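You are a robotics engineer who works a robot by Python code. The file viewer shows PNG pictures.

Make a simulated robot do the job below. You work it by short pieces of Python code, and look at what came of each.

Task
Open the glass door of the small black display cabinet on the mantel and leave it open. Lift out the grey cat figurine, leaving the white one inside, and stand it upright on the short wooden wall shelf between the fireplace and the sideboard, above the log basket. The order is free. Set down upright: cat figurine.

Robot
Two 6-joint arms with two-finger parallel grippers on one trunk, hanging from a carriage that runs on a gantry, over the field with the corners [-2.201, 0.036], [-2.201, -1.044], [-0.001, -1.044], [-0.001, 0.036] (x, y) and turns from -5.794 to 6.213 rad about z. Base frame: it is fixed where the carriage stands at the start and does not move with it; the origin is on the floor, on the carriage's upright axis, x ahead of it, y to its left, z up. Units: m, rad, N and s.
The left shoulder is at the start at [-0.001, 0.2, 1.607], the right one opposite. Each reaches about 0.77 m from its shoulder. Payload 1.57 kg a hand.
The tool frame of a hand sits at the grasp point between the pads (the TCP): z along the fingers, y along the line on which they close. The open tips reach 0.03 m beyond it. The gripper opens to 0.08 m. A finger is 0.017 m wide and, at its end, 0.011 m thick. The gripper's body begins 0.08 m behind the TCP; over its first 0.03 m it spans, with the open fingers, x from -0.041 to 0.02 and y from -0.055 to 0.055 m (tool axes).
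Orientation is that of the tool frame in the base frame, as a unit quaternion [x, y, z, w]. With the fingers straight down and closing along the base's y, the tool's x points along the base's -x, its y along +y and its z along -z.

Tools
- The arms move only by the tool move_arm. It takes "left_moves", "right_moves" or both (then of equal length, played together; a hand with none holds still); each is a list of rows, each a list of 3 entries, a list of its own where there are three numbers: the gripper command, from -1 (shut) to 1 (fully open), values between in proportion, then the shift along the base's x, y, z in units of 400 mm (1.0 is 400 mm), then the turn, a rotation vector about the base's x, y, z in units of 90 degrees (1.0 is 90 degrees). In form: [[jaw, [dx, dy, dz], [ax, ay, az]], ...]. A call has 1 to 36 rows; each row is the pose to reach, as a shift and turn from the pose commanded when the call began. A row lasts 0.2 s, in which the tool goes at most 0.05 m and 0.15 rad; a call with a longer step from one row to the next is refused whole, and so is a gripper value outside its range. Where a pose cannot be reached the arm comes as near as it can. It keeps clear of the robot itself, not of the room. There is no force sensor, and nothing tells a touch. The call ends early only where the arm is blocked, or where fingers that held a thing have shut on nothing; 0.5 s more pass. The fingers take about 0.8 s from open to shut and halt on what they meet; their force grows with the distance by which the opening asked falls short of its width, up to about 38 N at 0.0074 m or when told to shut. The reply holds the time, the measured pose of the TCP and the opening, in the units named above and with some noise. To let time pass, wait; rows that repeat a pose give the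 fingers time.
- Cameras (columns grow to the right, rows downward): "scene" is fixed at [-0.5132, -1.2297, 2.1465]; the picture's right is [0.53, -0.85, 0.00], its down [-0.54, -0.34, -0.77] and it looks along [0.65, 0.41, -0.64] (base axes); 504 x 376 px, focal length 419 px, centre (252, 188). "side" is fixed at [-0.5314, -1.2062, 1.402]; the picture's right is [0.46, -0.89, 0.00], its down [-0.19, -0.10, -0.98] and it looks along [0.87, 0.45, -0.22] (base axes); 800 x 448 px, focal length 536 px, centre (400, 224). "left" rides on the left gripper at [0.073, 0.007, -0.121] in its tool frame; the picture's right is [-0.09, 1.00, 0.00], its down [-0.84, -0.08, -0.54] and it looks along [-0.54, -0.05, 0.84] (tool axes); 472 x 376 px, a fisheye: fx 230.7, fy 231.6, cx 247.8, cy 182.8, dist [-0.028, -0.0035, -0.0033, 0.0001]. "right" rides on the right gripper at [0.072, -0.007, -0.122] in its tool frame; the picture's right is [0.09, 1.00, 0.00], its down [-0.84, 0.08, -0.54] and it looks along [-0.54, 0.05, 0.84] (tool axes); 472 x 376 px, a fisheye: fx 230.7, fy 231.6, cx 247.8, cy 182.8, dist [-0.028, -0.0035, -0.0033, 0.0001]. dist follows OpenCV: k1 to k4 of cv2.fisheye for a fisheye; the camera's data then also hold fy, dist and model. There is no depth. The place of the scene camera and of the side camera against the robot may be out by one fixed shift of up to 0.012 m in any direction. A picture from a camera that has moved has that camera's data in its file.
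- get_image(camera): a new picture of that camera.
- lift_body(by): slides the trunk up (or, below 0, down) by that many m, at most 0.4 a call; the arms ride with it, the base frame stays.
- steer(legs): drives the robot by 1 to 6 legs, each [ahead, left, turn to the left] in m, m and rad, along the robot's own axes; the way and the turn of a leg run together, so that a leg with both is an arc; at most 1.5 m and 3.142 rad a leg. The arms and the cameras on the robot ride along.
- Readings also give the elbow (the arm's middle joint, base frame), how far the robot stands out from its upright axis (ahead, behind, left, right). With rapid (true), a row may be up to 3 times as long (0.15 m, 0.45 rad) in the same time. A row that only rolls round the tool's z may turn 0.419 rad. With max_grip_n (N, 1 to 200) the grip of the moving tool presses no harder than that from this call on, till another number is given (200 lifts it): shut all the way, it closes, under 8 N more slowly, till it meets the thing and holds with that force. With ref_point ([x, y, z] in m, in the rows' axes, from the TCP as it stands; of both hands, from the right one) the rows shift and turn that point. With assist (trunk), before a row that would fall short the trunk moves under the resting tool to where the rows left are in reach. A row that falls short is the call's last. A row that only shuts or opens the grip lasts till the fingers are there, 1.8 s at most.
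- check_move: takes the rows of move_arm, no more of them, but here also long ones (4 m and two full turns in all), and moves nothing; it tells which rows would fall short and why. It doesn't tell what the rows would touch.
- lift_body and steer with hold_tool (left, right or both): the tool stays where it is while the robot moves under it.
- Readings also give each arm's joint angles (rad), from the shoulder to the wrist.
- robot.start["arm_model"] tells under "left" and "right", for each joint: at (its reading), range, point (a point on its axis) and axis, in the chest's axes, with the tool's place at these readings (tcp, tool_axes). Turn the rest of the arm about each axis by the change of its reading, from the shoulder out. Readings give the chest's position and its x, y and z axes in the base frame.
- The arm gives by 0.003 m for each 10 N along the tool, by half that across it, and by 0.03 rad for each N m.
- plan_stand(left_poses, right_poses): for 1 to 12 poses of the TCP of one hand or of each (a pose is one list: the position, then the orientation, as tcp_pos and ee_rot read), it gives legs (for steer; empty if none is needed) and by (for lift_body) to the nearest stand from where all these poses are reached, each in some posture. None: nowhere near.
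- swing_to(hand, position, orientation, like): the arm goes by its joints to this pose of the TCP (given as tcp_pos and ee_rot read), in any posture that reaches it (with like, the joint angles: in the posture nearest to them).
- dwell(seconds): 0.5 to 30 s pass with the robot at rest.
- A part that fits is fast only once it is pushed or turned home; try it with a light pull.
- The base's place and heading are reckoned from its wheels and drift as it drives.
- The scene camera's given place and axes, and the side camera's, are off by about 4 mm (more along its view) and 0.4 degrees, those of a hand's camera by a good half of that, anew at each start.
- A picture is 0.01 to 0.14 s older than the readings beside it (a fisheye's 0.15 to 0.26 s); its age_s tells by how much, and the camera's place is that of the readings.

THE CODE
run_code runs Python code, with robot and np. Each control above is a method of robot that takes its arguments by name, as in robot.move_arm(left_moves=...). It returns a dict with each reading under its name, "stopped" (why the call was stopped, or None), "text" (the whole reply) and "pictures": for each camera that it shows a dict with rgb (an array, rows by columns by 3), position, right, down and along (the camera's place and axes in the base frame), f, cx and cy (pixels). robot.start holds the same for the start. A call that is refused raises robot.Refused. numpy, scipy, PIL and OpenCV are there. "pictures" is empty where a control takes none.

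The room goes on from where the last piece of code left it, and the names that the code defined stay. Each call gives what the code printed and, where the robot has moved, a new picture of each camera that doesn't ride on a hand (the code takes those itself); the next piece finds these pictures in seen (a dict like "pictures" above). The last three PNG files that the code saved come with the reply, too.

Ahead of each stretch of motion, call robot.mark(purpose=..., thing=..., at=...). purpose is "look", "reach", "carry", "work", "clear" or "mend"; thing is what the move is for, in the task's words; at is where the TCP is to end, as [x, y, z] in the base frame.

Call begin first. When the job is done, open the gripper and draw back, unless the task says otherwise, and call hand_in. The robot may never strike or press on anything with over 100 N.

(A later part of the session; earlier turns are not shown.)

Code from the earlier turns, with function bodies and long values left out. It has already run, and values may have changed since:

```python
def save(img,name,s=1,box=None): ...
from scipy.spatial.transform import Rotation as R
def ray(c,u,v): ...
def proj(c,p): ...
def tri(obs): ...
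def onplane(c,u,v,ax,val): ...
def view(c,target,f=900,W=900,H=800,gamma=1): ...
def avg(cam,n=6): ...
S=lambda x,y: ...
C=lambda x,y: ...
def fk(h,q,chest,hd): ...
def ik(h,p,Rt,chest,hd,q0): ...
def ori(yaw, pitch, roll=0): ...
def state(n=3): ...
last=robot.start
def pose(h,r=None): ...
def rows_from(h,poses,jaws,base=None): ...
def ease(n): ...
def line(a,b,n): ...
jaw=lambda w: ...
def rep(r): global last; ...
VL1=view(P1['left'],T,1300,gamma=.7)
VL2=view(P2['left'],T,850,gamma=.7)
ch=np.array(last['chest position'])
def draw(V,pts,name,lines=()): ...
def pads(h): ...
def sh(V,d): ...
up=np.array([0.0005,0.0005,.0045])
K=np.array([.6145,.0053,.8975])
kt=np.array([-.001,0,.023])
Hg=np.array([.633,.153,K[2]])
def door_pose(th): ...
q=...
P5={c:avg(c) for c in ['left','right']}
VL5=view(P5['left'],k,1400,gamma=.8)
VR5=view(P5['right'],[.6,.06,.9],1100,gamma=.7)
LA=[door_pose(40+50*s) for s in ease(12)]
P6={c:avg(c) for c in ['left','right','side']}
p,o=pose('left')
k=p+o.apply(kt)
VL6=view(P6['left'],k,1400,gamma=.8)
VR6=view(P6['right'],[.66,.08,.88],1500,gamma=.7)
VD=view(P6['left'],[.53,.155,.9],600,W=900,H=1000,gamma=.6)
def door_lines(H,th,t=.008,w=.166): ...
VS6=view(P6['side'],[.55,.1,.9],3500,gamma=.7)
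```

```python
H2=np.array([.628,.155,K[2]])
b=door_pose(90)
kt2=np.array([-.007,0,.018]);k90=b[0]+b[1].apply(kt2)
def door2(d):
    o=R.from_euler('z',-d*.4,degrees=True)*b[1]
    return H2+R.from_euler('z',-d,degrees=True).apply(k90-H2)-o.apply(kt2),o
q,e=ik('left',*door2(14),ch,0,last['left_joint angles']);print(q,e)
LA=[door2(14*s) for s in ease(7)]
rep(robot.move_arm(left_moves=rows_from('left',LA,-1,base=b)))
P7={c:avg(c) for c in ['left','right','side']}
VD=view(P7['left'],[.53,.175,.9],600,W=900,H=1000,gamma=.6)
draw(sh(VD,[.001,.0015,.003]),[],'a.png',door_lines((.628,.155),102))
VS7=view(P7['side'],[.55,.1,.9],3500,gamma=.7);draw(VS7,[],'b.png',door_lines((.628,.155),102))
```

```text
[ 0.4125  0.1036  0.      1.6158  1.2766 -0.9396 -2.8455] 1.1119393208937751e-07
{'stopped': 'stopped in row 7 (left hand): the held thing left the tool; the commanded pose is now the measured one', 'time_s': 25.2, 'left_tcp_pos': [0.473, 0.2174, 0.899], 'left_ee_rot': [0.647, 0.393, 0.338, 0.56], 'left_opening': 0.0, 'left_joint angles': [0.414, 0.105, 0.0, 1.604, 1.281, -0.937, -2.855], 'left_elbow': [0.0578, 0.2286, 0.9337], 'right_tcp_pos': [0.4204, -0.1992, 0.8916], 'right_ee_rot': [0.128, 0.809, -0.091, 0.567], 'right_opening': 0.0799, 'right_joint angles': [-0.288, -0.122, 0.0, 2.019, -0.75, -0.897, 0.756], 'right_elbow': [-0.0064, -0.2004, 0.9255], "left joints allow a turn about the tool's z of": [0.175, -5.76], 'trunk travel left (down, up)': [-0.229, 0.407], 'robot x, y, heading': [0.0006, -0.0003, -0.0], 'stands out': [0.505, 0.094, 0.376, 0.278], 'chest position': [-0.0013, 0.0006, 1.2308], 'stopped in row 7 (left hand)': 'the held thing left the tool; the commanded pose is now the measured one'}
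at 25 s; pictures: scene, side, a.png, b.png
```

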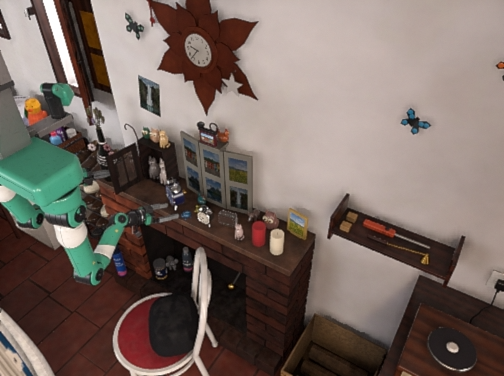

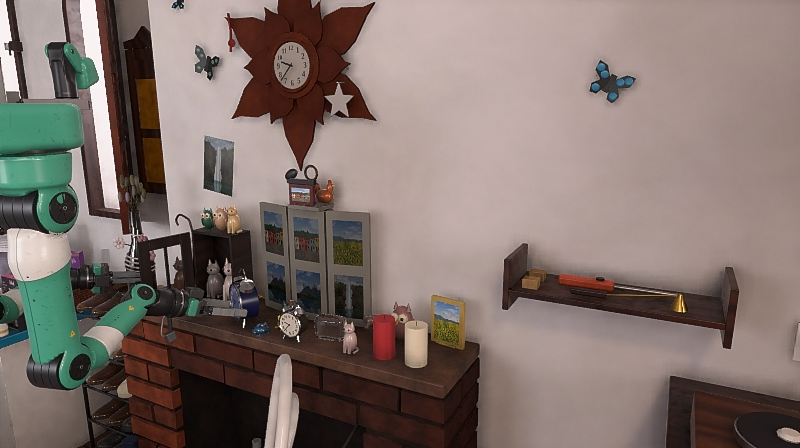

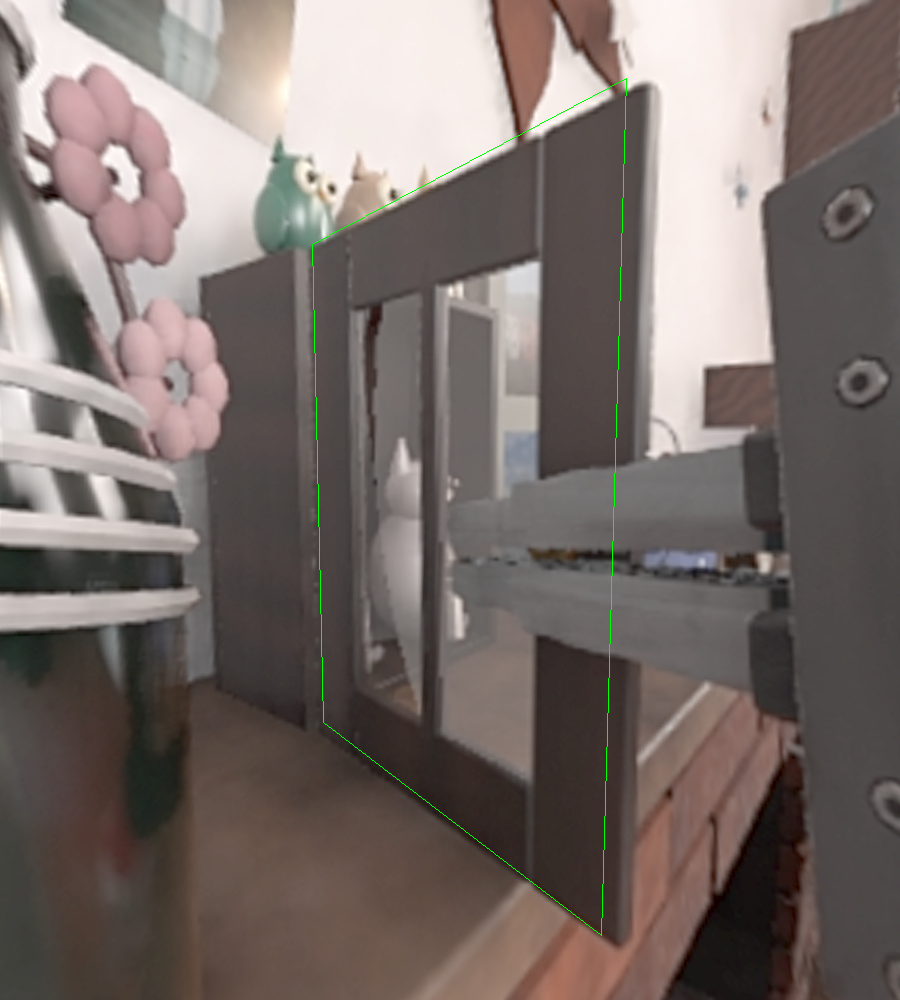

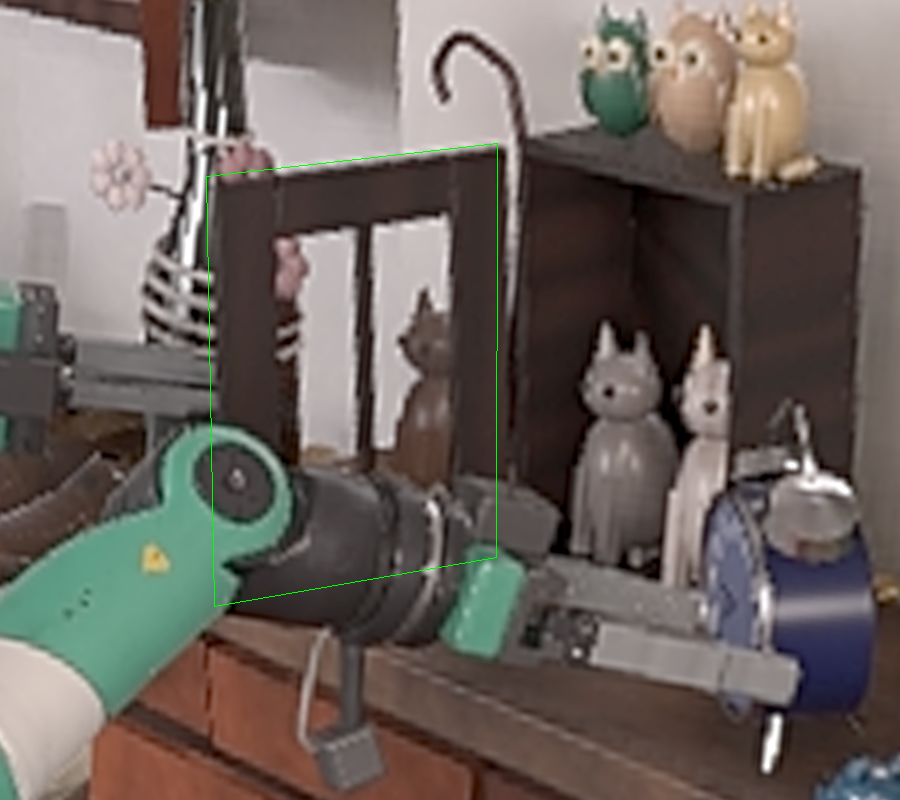

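```python
tgt=(np.array([.405,.25,.90]),ori(-14,8,90))
LA=line(pose('left'),tgt,6)
q=last['left_joint angles']
for p,o in LA:
    q,e=ik('left',p,o,ch,0,q);print(q.round(2),round(e,4))
lm=rows_from('left',LA,np.linspace(-.8,1,6))
t=robot.check_move(left_moves=lm)['text'];print(t)
assert 'would fall short' not in t
robot.mark(purpose='clear',thing='glass door of the display cabinet',at=tgt[0].tolist())
rep(robot.move_arm(left_moves=lm))
robot.mark(purpose='reach',thing='grey cat figurine',at=[.458,.081,.892])
rep(robot.steer(legs=[[0,0,.61]]))
P8={c:avg(c) for c in ['right','side']}
VR8=view(P8['right'],[.66,.08,.87],1400,gamma=.7);save(VR8['rgb'],'a.png');save(np.rot90(P8['right']['rgb'],2),'b.png',2)
```

```text
[ 0.42  0.06  0.    1.66  1.27 -0.92 -2.83] 0.0
[ 0.43  0.01  0.    1.72  1.25 -0.9  -2.81] 0.0
[ 0.45 -0.05  0.    1.78  1.23 -0.87 -2.79] 0.0
[ 0.47 -0.1   0.    1.84  1.22 -0.84 -2.78] 0.0
[ 0.49 -0.15  0.    1.89  1.21 -0.82 -2.77] 0.0
[ 0.5  -0.18  0.    1.92  1.2  -0.8  -2.76] 0.0
every row is in reach
{'stopped': None, 'time_s': 27.1, 'left_tcp_pos': [0.4049, 0.2505, 0.901], 'left_ee_rot': [0.595, 0.463, 0.404, 0.517], 'left_opening': 0.0803, 'left_joint angles': [0.506, -0.175, 0.0, 1.911, 1.208, -0.808, -2.77], 'left_elbow': [-0.0178, 0.1907, 0.9258], 'right_tcp_pos': [0.4205, -0.1991, 0.8915], 'right_ee_rot': [0.128, 0.809, -0.091, 0.567], 'right_opening': 0.0799, 'right_joint angles': [-0.288, -0.122, 0.0, 2.019, -0.75, -0.897, 0.756], 'right_elbow': [-0.0064, -0.2004, 0.9255], "left joints allow a turn about the tool's z of": [0.175, -5.76], 'trunk travel left (down, up)': [-0.229, 0.407], 'robot x, y, heading': [0.0006, -0.0003, -0.0], 'stands out': [0.467, 0.094, 0.378, 0.278], 'chest position': [-0.0012, 0.0006, 1.2308]}
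{'stopped': None, 'time_s': 29.3, 'left_tcp_pos': [0.1857, 0.4395, 0.9], 'left_ee_rot': [0.426, 0.623, 0.541, 0.37], 'left_opening': 0.0803, 'left_joint angles': [0.506, -0.175, 0.0, 1.911, 1.208, -0.808, -2.77], 'left_elbow': [-0.1235, 0.145, 0.9261], 'right_tcp_pos': [0.4569, 0.0805, 0.8935], 'right_ee_rot': [-0.124, 0.809, 0.086, 0.567], 'right_opening': 0.0799, 'right_joint angles': [-0.288, -0.122, 0.0, 2.019, -0.75, -0.897, 0.756], 'right_elbow': [0.1121, -0.17, 0.9256], 'trunk travel left (down, up)': [-0.229, 0.407], 'robot x, y, heading': [-0.0002, 0.0008, 0.618], 'stands out': [0.467, 0.094, 0.378, 0.278], 'chest position': [-0.0012, 0.0005, 1.2308]}
at 29 s; pictures: scene, side, a.png, b.png
```

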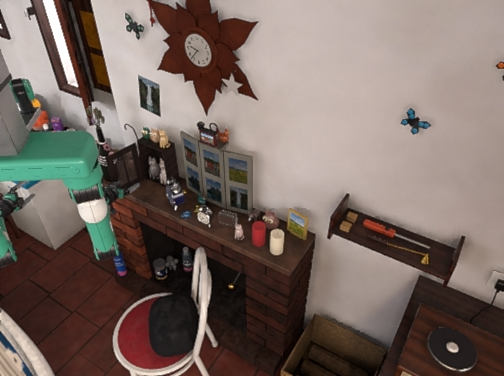

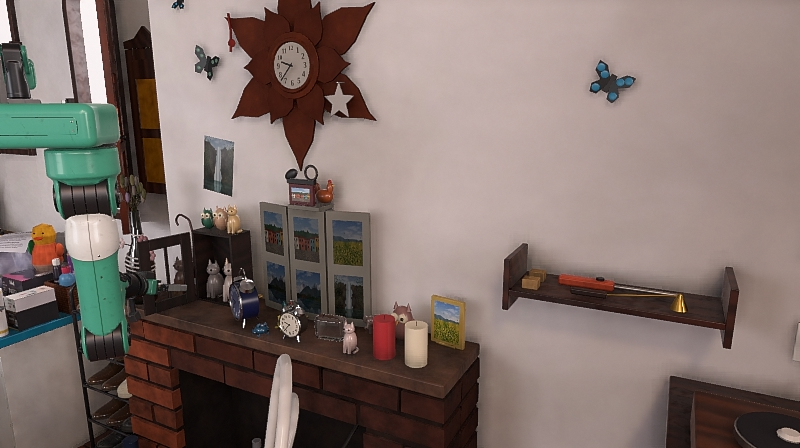

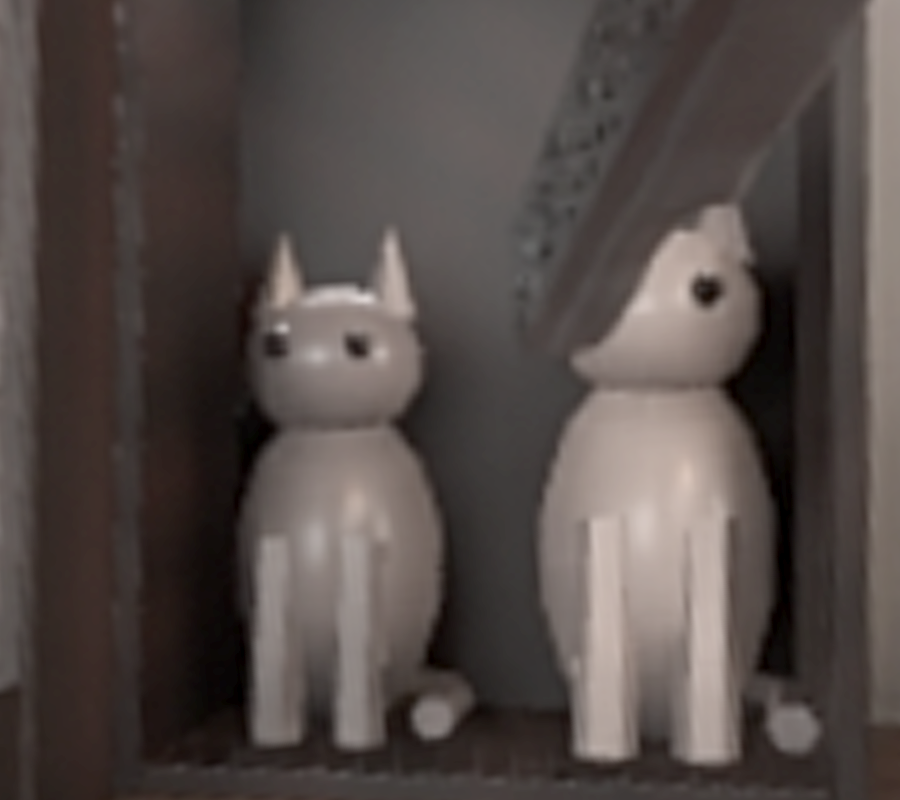

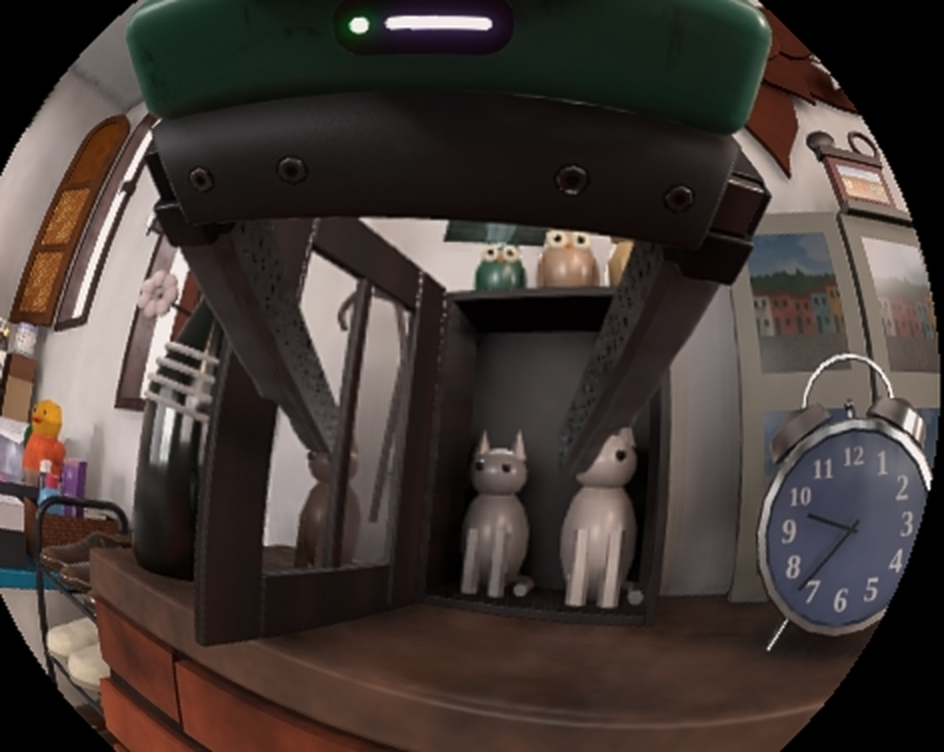

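```python
for n,a,b in[('g earL',(284,230),(346,300)),('g earR',(393,225),(416,294)),('g head',(336,357),(379,399)),('g body',(341,565),(388,572)),('g footL',(276,746),(314,697)),('g footR',(359,749),(367,704)),('g tail tip',(431,719),(424,686)),('w body',(657,550),(600,565)),('w footL',(604,760),(528,726)),('w footR',(707,763),(602,733)),('w eyeR',(707,290),(601,340))]:
    print(n,tri([(VR8,*a),(VR6,*b)]))
for n,u,v,x in[('g L',239,560,.687),('g R',444,560,.69),('w L',538,550,.69),('wall front in',140,560,.636),('wall front out',112,560,.636),('wall back',240,200,.73),('right wall in',832,560,.636),('right out',868,560,.636),('floor front',450,778,.636),('head L',249,355,.675),('head R',424,355,.677),('neck',336,428,.675)]:
    print(n,onplane(VR8,u,v,0,x))
p,o=pose('right')
VF=view(P8['right'],p+o.apply([0,0,.02]),1000,gamma=.6);draw(VF,[],'a.png',pads('right'))
```

```text
g earL (array([0.6645, 0.1222, 0.9124]), [array([-0. , -0.6]), array([0.1, 0.5])])
g earR (array([0.6632, 0.0945, 0.9128]), [array([-0., -0.]), array([0., 0.])])
g head (array([0.6639, 0.1089, 0.8808]), [array([-0. , -0.5]), array([0. , 0.4])])
g body (array([0.6687, 0.1087, 0.8281]), [array([-0.2,  4.4]), array([ 0.2, -3.5])])
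g footL (array([0.6435, 0.1182, 0.7903]), [array([ 0.3, -2.2]), array([-0.3,  1.6])])
g footR (array([0.6439, 0.0987, 0.7901]), [array([ 0.2, -1.7]), array([-0.2,  1.3])])
g tail tip (array([0.6508, 0.0831, 0.7959]), [array([ 0.1, -1.2]), array([-0.2,  1. ])])
w body (array([0.6618, 0.031 , 0.8337]), [array([-0. ,  3.6]), array([ 0.1, -3. ])])
w footL (array([0.6417, 0.0428, 0.7898]), [array([ 0. , -0.7]), array([-0.1,  0.6])])
w footR (array([0.6417, 0.0202, 0.7901]), [array([ 0.1, -1.4]), array([-0.2,  1.2])])
w eyeR (array([0.6415, 0.02  , 0.8941]), [array([-0. , -1.1]), array([0.1, 0.9])])
g L [0.687  0.1403 0.8282]
g R [0.69   0.0859 0.8287]
w L [0.69   0.0613 0.8316]
wall front in [0.636  0.1484 0.8331]
wall front out [0.636  0.1551 0.833 ]
wall back [0.73   0.1532 0.9307]
right wall in [ 0.636  -0.0059  0.8353]
right out [ 0.636  -0.0134  0.8354]
floor front [0.636  0.0765 0.7859]
head L [0.675  0.1342 0.8819]
head R [0.677  0.0891 0.8816]
neck [0.675  0.1114 0.8632]
at 29 s; pictures: a.png
```

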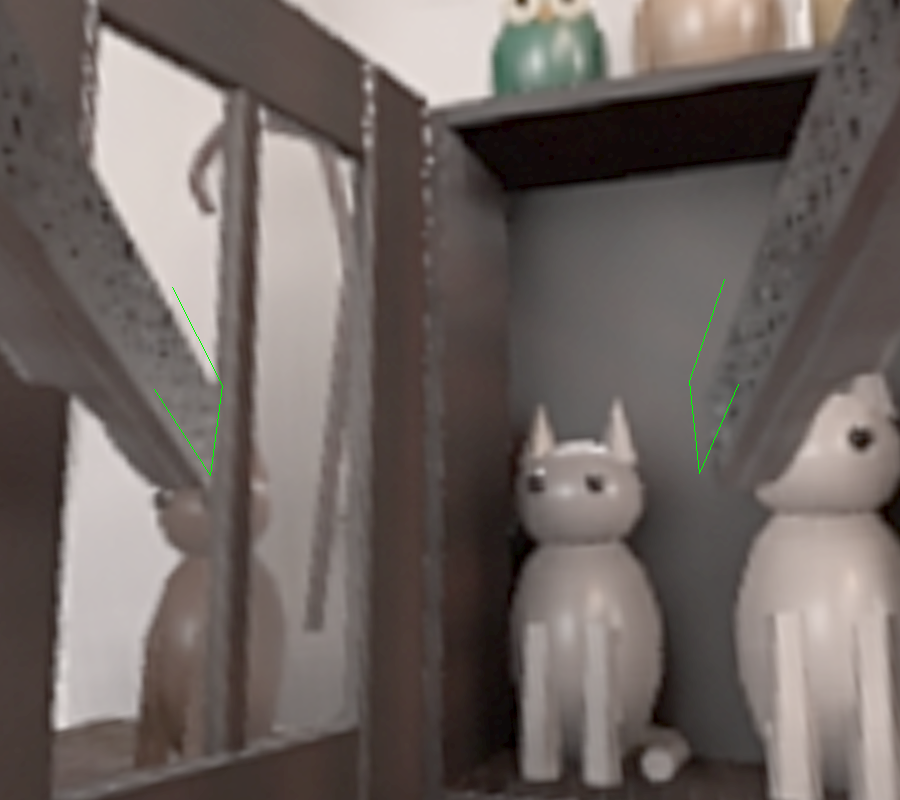

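```python
N=np.array([.671,.110,.864]);oc=ori(7,20)
Gc=N-oc.apply([0,0,.018])
pre=(Gc-oc.apply([0,0,.062]),oc)
LA=line(pose('right'),pre,9)
q=last['right_joint angles'];ch=np.array(last['chest position']);hd=last['robot x, y, heading'][2]
for p,o in LA+[(Gc,oc)]:
    q,e=ik('right',p,o,ch,hd,q);print(q.round(2),round(e,4));assert e<1e-3
robot.mark(purpose='reach',thing='grey cat figurine',at=Gc.tolist())
rep(robot.move_arm(right_moves=rows_from('right',LA,np.linspace(.9,jaw(.052),7).tolist()+[jaw(.052)]*2)))
P9={c:avg(c) for c in ['right','side']}
VR9=view(P9['right'],N-[0,0,.01],1000,gamma=.6);draw(VR9,[N],'a.png',pads('right'));save(VR9['rgb'],'b.png')
VS9=view(P9['side'],[.64,.1,.88],4500,gamma=.7);draw(VS9,[N],'c.png',pads('right'))
```

```text
[-0.27 -0.1   0.    2.   -0.74 -0.89  0.75] 0.0
[-0.24 -0.06  0.    1.95 -0.74 -0.89  0.75] 0.0
[-0.21 -0.01  0.    1.89 -0.74 -0.88  0.75] 0.0
[-0.19  0.05  0.    1.83 -0.74 -0.87  0.75] 0.0
[-0.16  0.11  0.    1.75 -0.75 -0.86  0.77] 0.0
[-0.14  0.17  0.    1.67 -0.76 -0.84  0.79] 0.0
[-0.12  0.23  0.    1.59 -0.78 -0.83  0.81] 0.0
[-0.11  0.27  0.    1.52 -0.8  -0.82  0.84] 0.0
[-0.1   0.31  0.    1.47 -0.82 -0.81  0.86] 0.0
[-0.02  0.5   0.    1.06 -0.94 -0.61  1.03] 0.0
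{'stopped': None, 'time_s': 31.6, 'left_tcp_pos': [0.1855, 0.4395, 0.9], 'left_ee_rot': [0.426, 0.623, 0.542, 0.37], 'left_opening': 0.0803, 'left_joint angles': [0.504, -0.175, 0.0, 1.911, 1.208, -0.808, -2.77], 'left_elbow': [-0.1235, 0.145, 0.9261], 'right_tcp_pos': [0.5975, 0.0995, 0.8907], 'right_ee_rot': [-0.051, 0.816, 0.035, 0.575], 'right_opening': 0.0523, 'right_joint angles': [-0.099, 0.312, 0.0, 1.459, -0.826, -0.799, 0.869], 'right_elbow': [0.2107, -0.0813, 0.9514], "right joints allow a turn about the tool's z of": [2.094, -3.84], 'trunk travel left (down, up)': [-0.229, 0.407], 'robot x, y, heading': [-0.0002, 0.0008, 0.62], 'stands out': [0.591, 0.094, 0.378, 0.312], 'chest position': [-0.0012, 0.0006, 1.2308]}
at 32 s; pictures: scene, side, a.png, b.png, c.png
```

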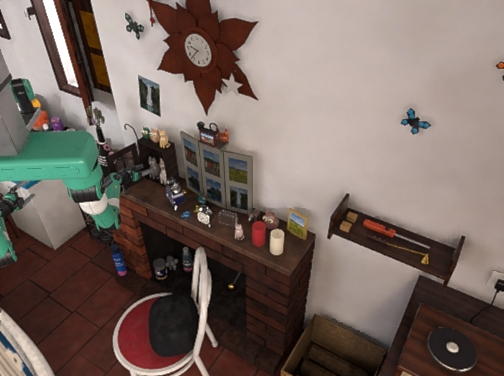

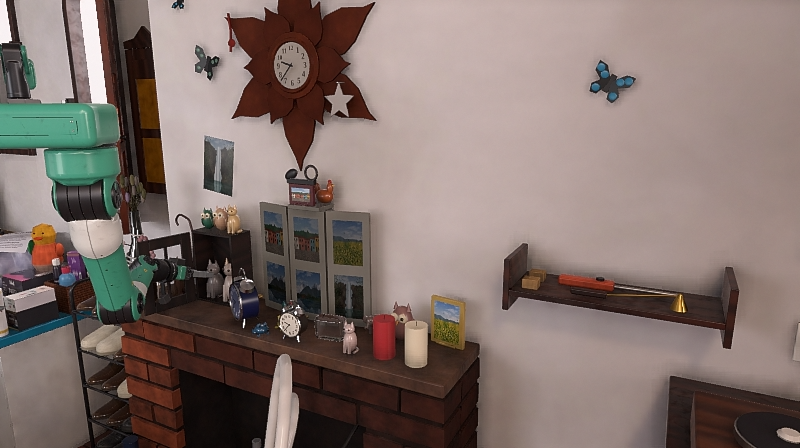

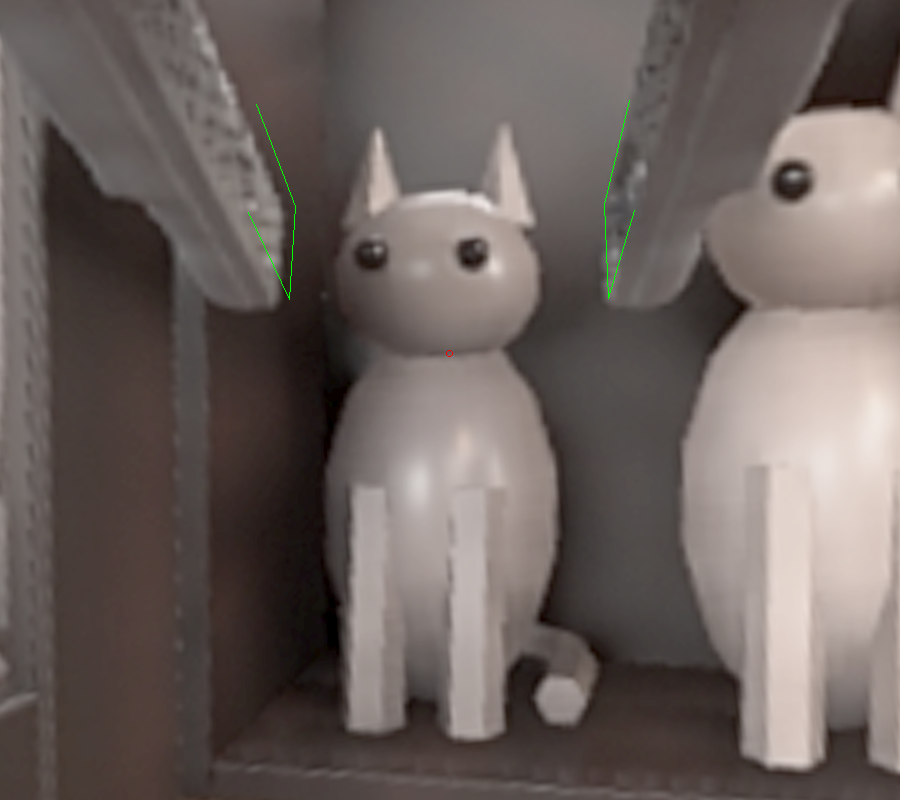

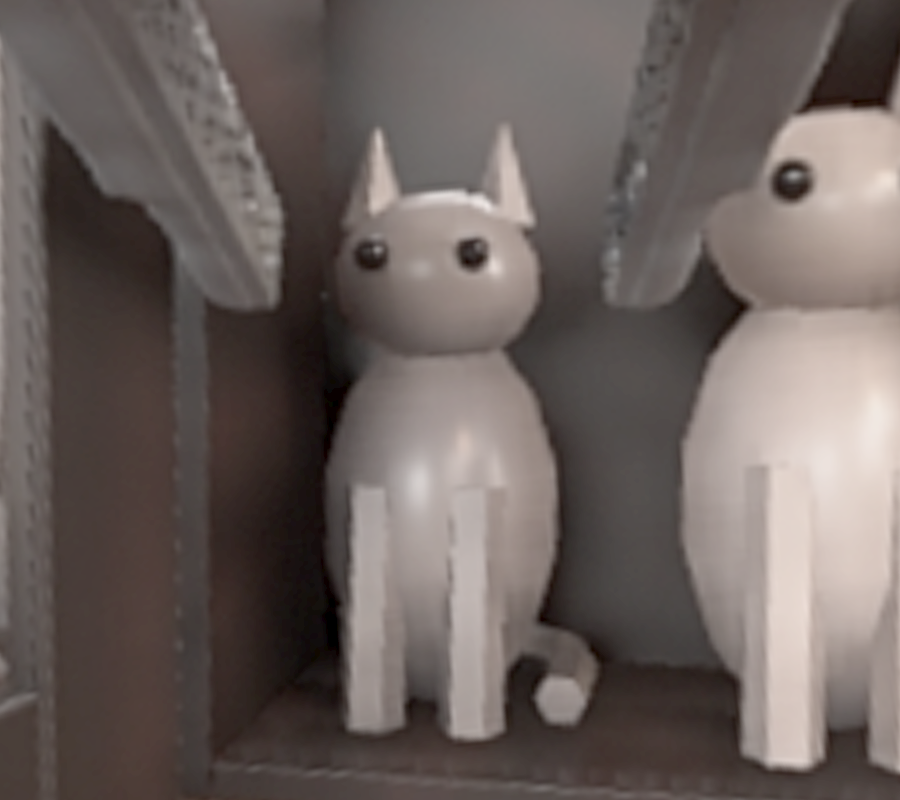

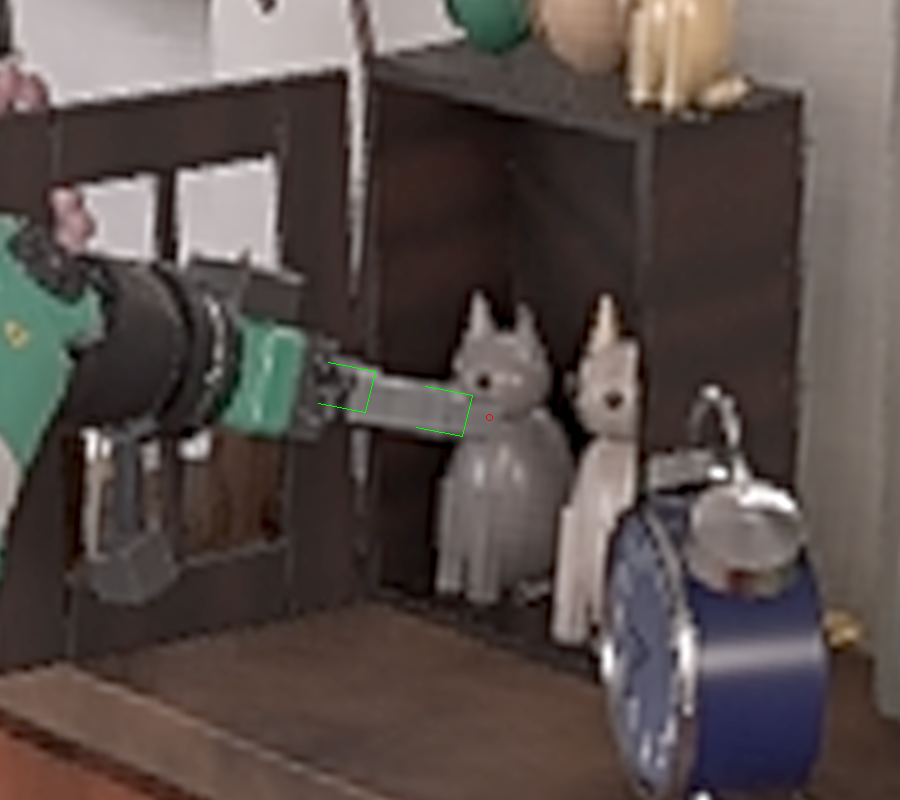

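```python
for n,a,b in[('g earL',(284,230),(378,126)),('g earR',(393,225),(506,122)),('eyeR',(357,346),(472,253)),('g footL',(276,746),(375,734)),('g footR',(359,749),(473,740)),('g tail tip',(431,719),(560,701)),('w footL',(604,760),(783,769))]:
    print(n,tri([(VR8,*a),(VR9,*b)]))
print('earR',tri([(VR9,506,122),(sh(VL1,up),361,308),(sh(VL2,up),358,362)]),tri([(VR9,506,122),(VS9,523,303)]),tri([(VR9,506,122),(VR6,416,294)]))
for x in(.66,.665,.67,.675,.68):
    print(x,[ (onplane(V,*a,0,x)-onplane(V,*b,0,x-.02)).round(4) for V,a,b in[(VR8,(393,225),(359,749)),(VR9,(506,122),(473,740))]])
p,o=pose('right')
for n,u,v,x in[('headL',333,280,.670),('headR',541,280,.672),('bodyL',325,520,.675),('bodyR',558,520,.677),('neckL',377,352,.671),('neckR',505,352,.671),('wall in',207,330,.635),('wall out',176,330,.635),('wall back',326,150,.72),('w head',706,240,.667),('w body',682,480,.67),('foot',473,740,.648)]:
    w=onplane(VR9,u,v,0,x);print(n,w,o.inv().apply(w-p))
def in_tool(V,u,v,ax,val,h='right'):
    p,o=pose(h);a,d=ray(V,u,v);a=o.inv().apply(a-p);d=o.inv().apply(d);return a+d*(val-a[ax])/d[ax]
for u,v in[(278,305),(210,298),(607,303),(680,292),(285,208),(606,210)]: print(in_tool(VR9,u,v,2,.03))
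print(o.inv().apply(P9['right']['position']-p))
```

```text
g earL (array([0.6832, 0.1278, 0.9151]), [array([-2.3, -0.8]), array([2.6, 1. ])])
g earR (array([0.692 , 0.1001, 0.9171]), [array([-0.8, -0.7]), array([0.9, 0.8])])
eyeR (array([0.6636, 0.1039, 0.8838]), [array([-1.5, -2.1]), array([1.8, 2.5])])
g footL (array([0.6562, 0.1224, 0.7866]), [array([-2.8,  0.7]), array([ 3.3, -0.9])])
g footR (array([0.6588, 0.1026, 0.7858]), [array([-2.9,  1.5]), array([ 3.4, -1.8])])
g tail tip (array([0.6663, 0.0859, 0.792 ]), [array([-1.1,  0.9]), array([ 1.2, -1.1])])
w footL (array([0.6518, 0.0435, 0.7867]), [array([-1.7,  2.2]), array([ 2.1, -2.8])])
earR (array([0.6772, 0.0983, 0.913 ]), [array([2.2, 3.3]), array([-0. ,  1.2]), array([-1. , -2.5])]) (array([0.6791, 0.0989, 0.9141]), [array([0.4, 0.6]), array([-0.2, -0.3])]) (array([0.6689, 0.0981, 0.9127]), [array([-0.8, -4.1]), array([0.8, 2.6])])
0.66 [array([ 0.02  , -0.004 ,  0.1217]), array([ 0.02  , -0.0038,  0.117 ])]
0.665 [array([ 0.02  , -0.0041,  0.1236]), array([ 0.02  , -0.0039,  0.1202])]
0.67 [array([ 0.02  , -0.0043,  0.1254]), array([ 0.02  , -0.0041,  0.1233])]
0.675 [array([ 0.02  , -0.0044,  0.1274]), array([ 0.02  , -0.0043,  0.1265])]
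0.68 [array([ 0.02  , -0.0045,  0.1293]), array([ 0.02  , -0.0044,  0.1295])]
headL [0.67   0.1354 0.8798] [-0.0155  0.0267  0.0756]
headR [0.672  0.0908 0.8794] [-0.0138 -0.0178  0.0724]
bodyL [0.675  0.1389 0.8269] [0.0325 0.0296 0.0985]
bodyR [0.677  0.0872 0.8278] [ 0.0332 -0.0219  0.094 ]
neckL [0.671  0.1259 0.8643] [-0.0008  0.0172  0.0806]
neckR [0.671  0.0982 0.8642] [ 0.0005 -0.0103  0.0775]
wall in [0.635  0.1494 0.8681] [0.0066 0.0449 0.0484]
wall out [0.635  0.1555 0.8681] [0.0064 0.051  0.0491]
wall back [0.72   0.1512 0.9183] [-0.0691  0.0361  0.1112]
w head [0.667  0.0575 0.8865] [-0.0174 -0.0503  0.0615]
w body [0.67   0.0615 0.8379] [ 0.0272 -0.0466  0.0811]
foot [0.648  0.1018 0.7896] [ 0.0783 -0.0038  0.0815]
[0.0095 0.028  0.03  ]
[0.0082 0.0394 0.03  ]
[ 0.0093 -0.0259  0.03  ]
[ 0.0075 -0.0378  0.03  ]
[-0.0083  0.0279  0.03  ]
[-0.0075 -0.0264  0.03  ]
[ 0.0732 -0.006  -0.1215]
at 32 s; pictures: none, as the robot has not moved
```

```python
N=np.array([.678,.1128,.8645]);oc=ori(6,20)
Gc=N-oc.apply([0,0,.020])+[0,-.0017,0]
mid=Gc+np.array([-.02,-.0008,.0073])
print(Gc,mid)
LA=line(pose('right'),(mid,oc),6)
robot.mark(purpose='reach',thing='grey cat figurine',at=Gc.tolist())
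rep(robot.move_arm(right_moves=rows_from('right',LA,jaw(.0475))))
P10={c:avg(c) for c in ['right']}
VR10=view(P10['right'],N-[0,0,.01],1000,gamma=.6);draw(VR10,[N],'a.png',pads('right'))
VZ=view(P10['right'],N+[0,.01,0],1700,gamma=.5);save(VZ['rgb'],'b.png');save(np.rot90(P10['right']['rgb'],2),'c.png',2)
```

```text
[0.6593 0.1091 0.8713] [0.6393 0.1083 0.8786]
{'stopped': None, 'time_s': 33.3, 'left_tcp_pos': [0.1855, 0.4395, 0.9], 'left_ee_rot': [0.426, 0.623, 0.542, 0.37], 'left_opening': 0.0803, 'left_joint angles': [0.506, -0.175, 0.0, 1.911, 1.208, -0.808, -2.77], 'left_elbow': [-0.1235, 0.145, 0.9261], 'right_tcp_pos': [0.6384, 0.109, 0.8787], 'right_ee_rot': [-0.041, 0.82, 0.029, 0.571], 'right_opening': 0.0474, 'right_joint angles': [-0.058, 0.461, 0.0, 1.178, -0.906, -0.703, 0.991], 'right_elbow': [0.2425, -0.0597, 0.9735], "right joints allow a turn about the tool's z of": [1.92, -4.014], 'trunk travel left (down, up)': [-0.229, 0.407], 'robot x, y, heading': [-0.0002, 0.0008, 0.62], 'stands out': [0.628, 0.094, 0.378, 0.327], 'chest position': [-0.0013, 0.0006, 1.2308]}
at 33 s; pictures: scene, side, a.png, b.png, c.png
```

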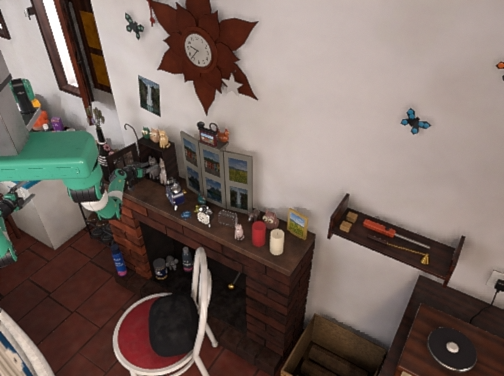

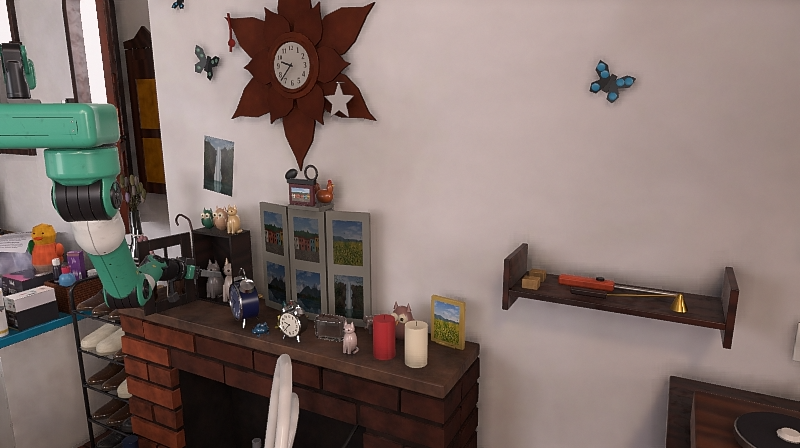

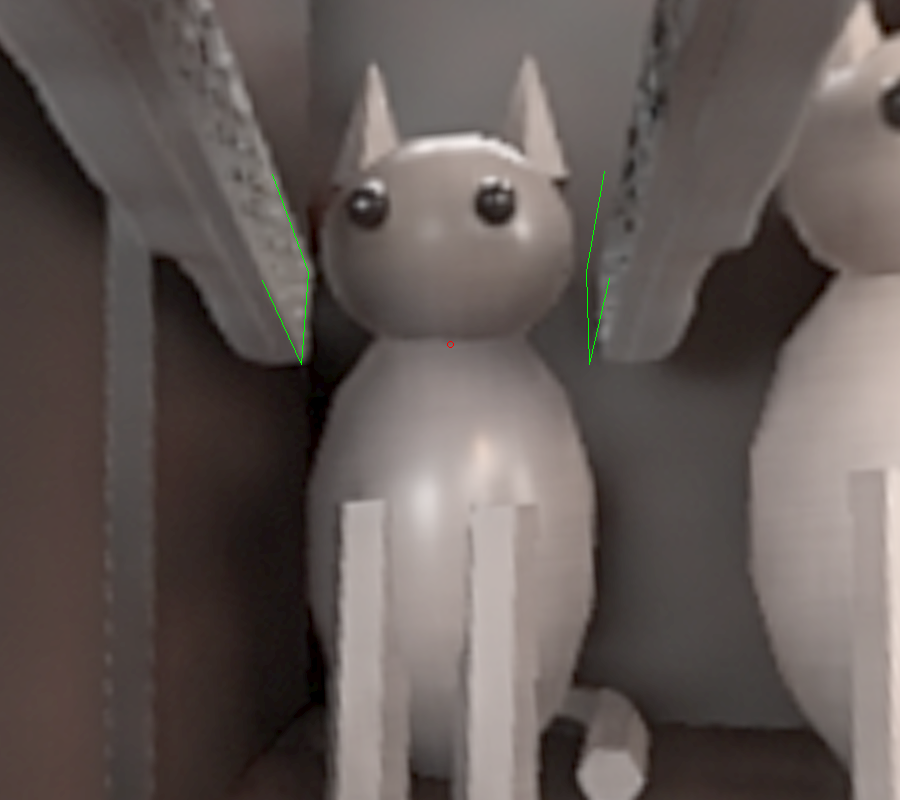

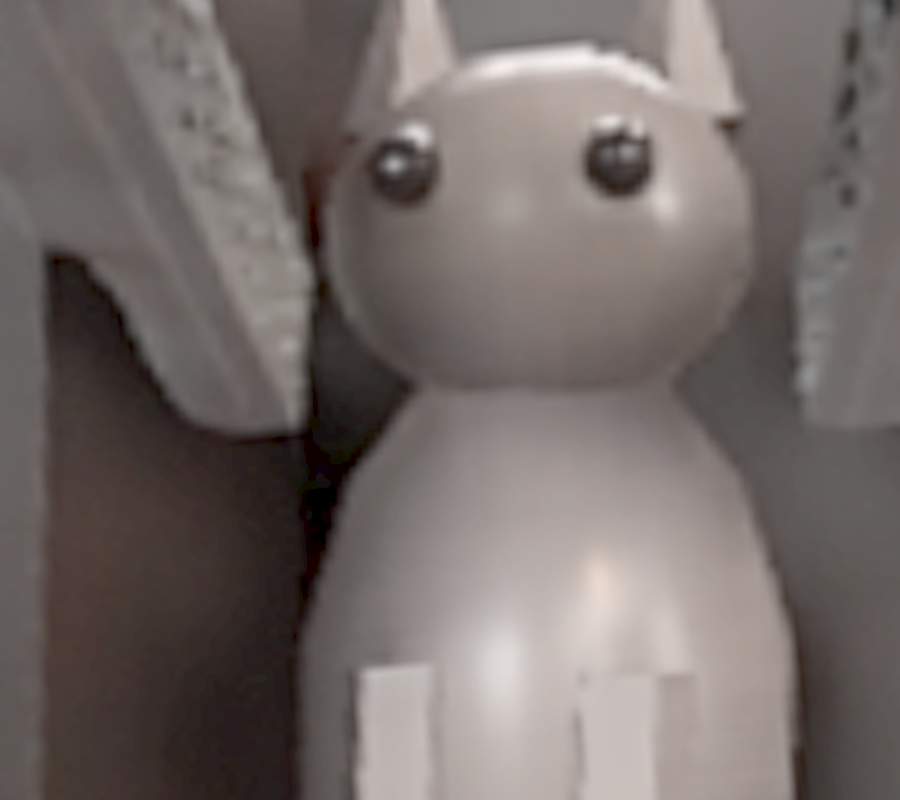

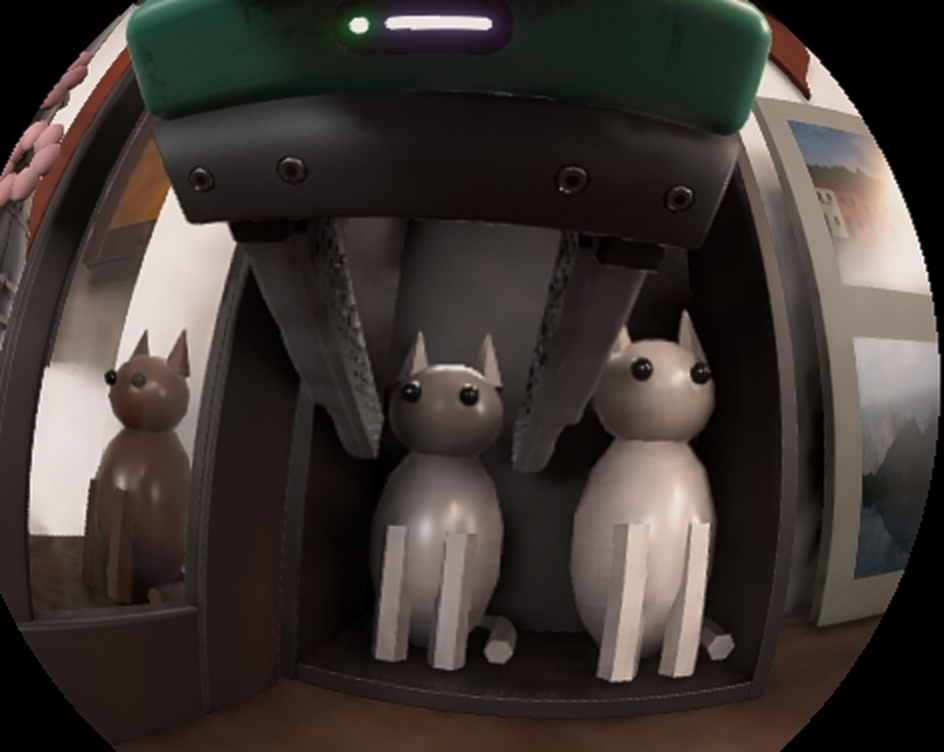

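```python
d=np.array([.0205,.0007,-.0085])
rows=[[jaw(.0475),(d*s/.4).tolist(),[0,0,0]] for s in ease(5)]+[[-1,(d/.4).tolist(),[0,0,0]]]
rep(robot.move_arm(right_moves=rows,max_grip_n=18))
P11={c:avg(c) for c in ['right']}
grasp=pose('right')
VR11=view(P11['right'],N-[0,0,.02],800,gamma=.6);draw(VR11,[N],'a.png',pads('right'))
```

```text
{'stopped': None, 'time_s': 35.5, 'left_tcp_pos': [0.1854, 0.4397, 0.9001], 'left_ee_rot': [0.426, 0.623, 0.542, 0.369], 'left_opening': 0.0803, 'left_joint angles': [0.506, -0.175, 0.0, 1.911, 1.208, -0.808, -2.77], 'left_elbow': [-0.1235, 0.145, 0.9261], 'right_tcp_pos': [0.6595, 0.1103, 0.8684], 'right_ee_rot': [-0.041, 0.82, 0.029, 0.571], 'right_opening': 0.0418, 'right_joint angles': [-0.028, 0.546, 0.0, 0.986, -0.991, -0.618, 1.103], 'right_elbow': [0.2654, -0.0483, 0.9886], "right joints allow a turn about the tool's z of": [1.92, -4.014], 'trunk travel left (down, up)': [-0.229, 0.407], 'robot x, y, heading': [-0.0002, 0.0008, 0.62], 'stands out': [0.646, 0.094, 0.378, 0.335], 'chest position': [-0.0013, 0.0007, 1.2308]}
at 36 s; pictures: scene, side, a.png
```

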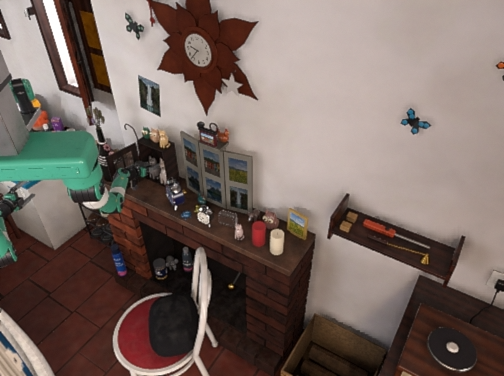

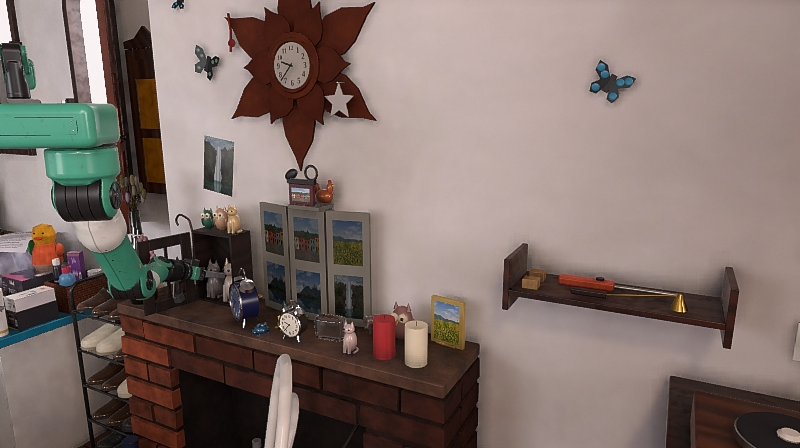

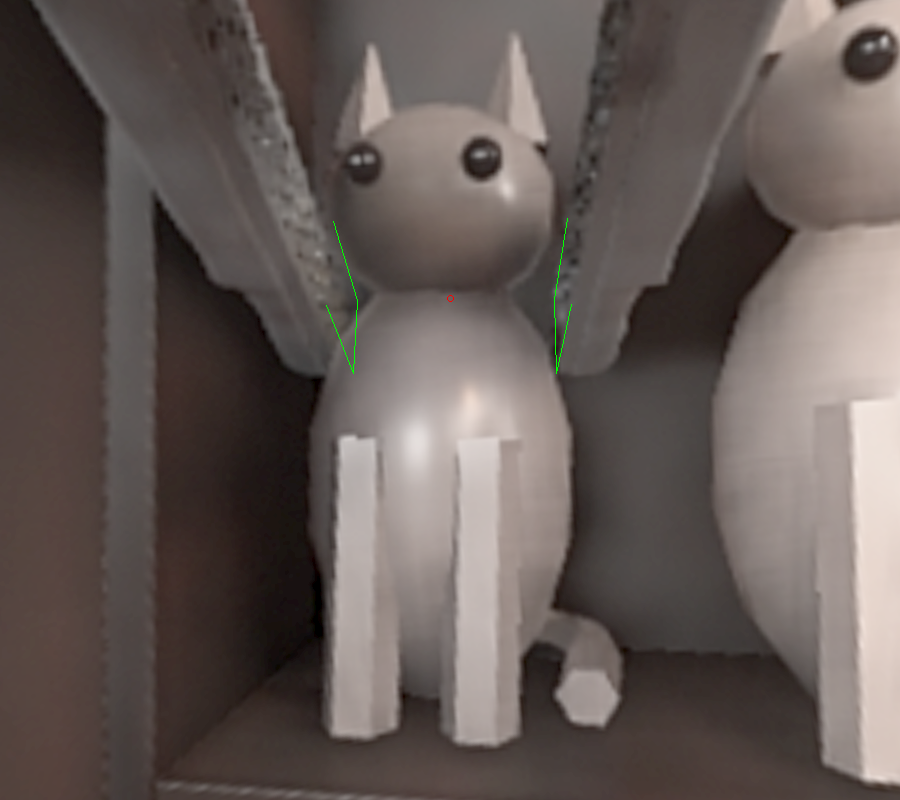

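```python
robot.mark(purpose='carry',thing='grey cat figurine',at=[.50,.085,.90])
d=np.array([-.004,-.001,.014])
rep(robot.move_arm(right_moves=[[-1,(d*s/.4).tolist(),[0,0,0]] for s in ease(3)]))
P12={c:avg(c) for c in ['right']}
def cmp(A,B,name,box=(150,140,310,370),s=4):
    a=np.rot90(A['rgb'],2)[box[1]:box[3],box[0]:box[2]];b=np.rot90(B['rgb'],2)[box[1]:box[3],box[0]:box[2]]
    save(255*(np.hstack([a,b])/255)**.7,name,s)
cmp(P11['right'],P12['right'],'a.png')
```

```text
{'stopped': None, 'time_s': 37.6, 'left_tcp_pos': [0.1853, 0.4403, 0.8996], 'left_ee_rot': [0.427, 0.624, 0.542, 0.369], 'left_opening': 0.0803, 'left_joint angles': [0.506, -0.175, 0.0, 1.911, 1.208, -0.808, -2.768], 'left_elbow': [-0.1235, 0.145, 0.9261], 'right_tcp_pos': [0.6564, 0.1089, 0.8837], 'right_ee_rot': [-0.041, 0.819, 0.028, 0.571], 'right_opening': 0.0417, 'right_joint angles': [-0.028, 0.522, 0.0, 1.096, -0.902, -0.667, 0.99], 'right_elbow': [0.2568, -0.0561, 0.9861], "right joints allow a turn about the tool's z of": [1.92, -4.014], 'trunk travel left (down, up)': [-0.229, 0.407], 'robot x, y, heading': [-0.0002, 0.0008, 0.62], 'stands out': [0.642, 0.094, 0.378, 0.335], 'chest position': [-0.0017, 0.0005, 1.2308]}
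at 38 s; pictures: scene, side, a.png
```

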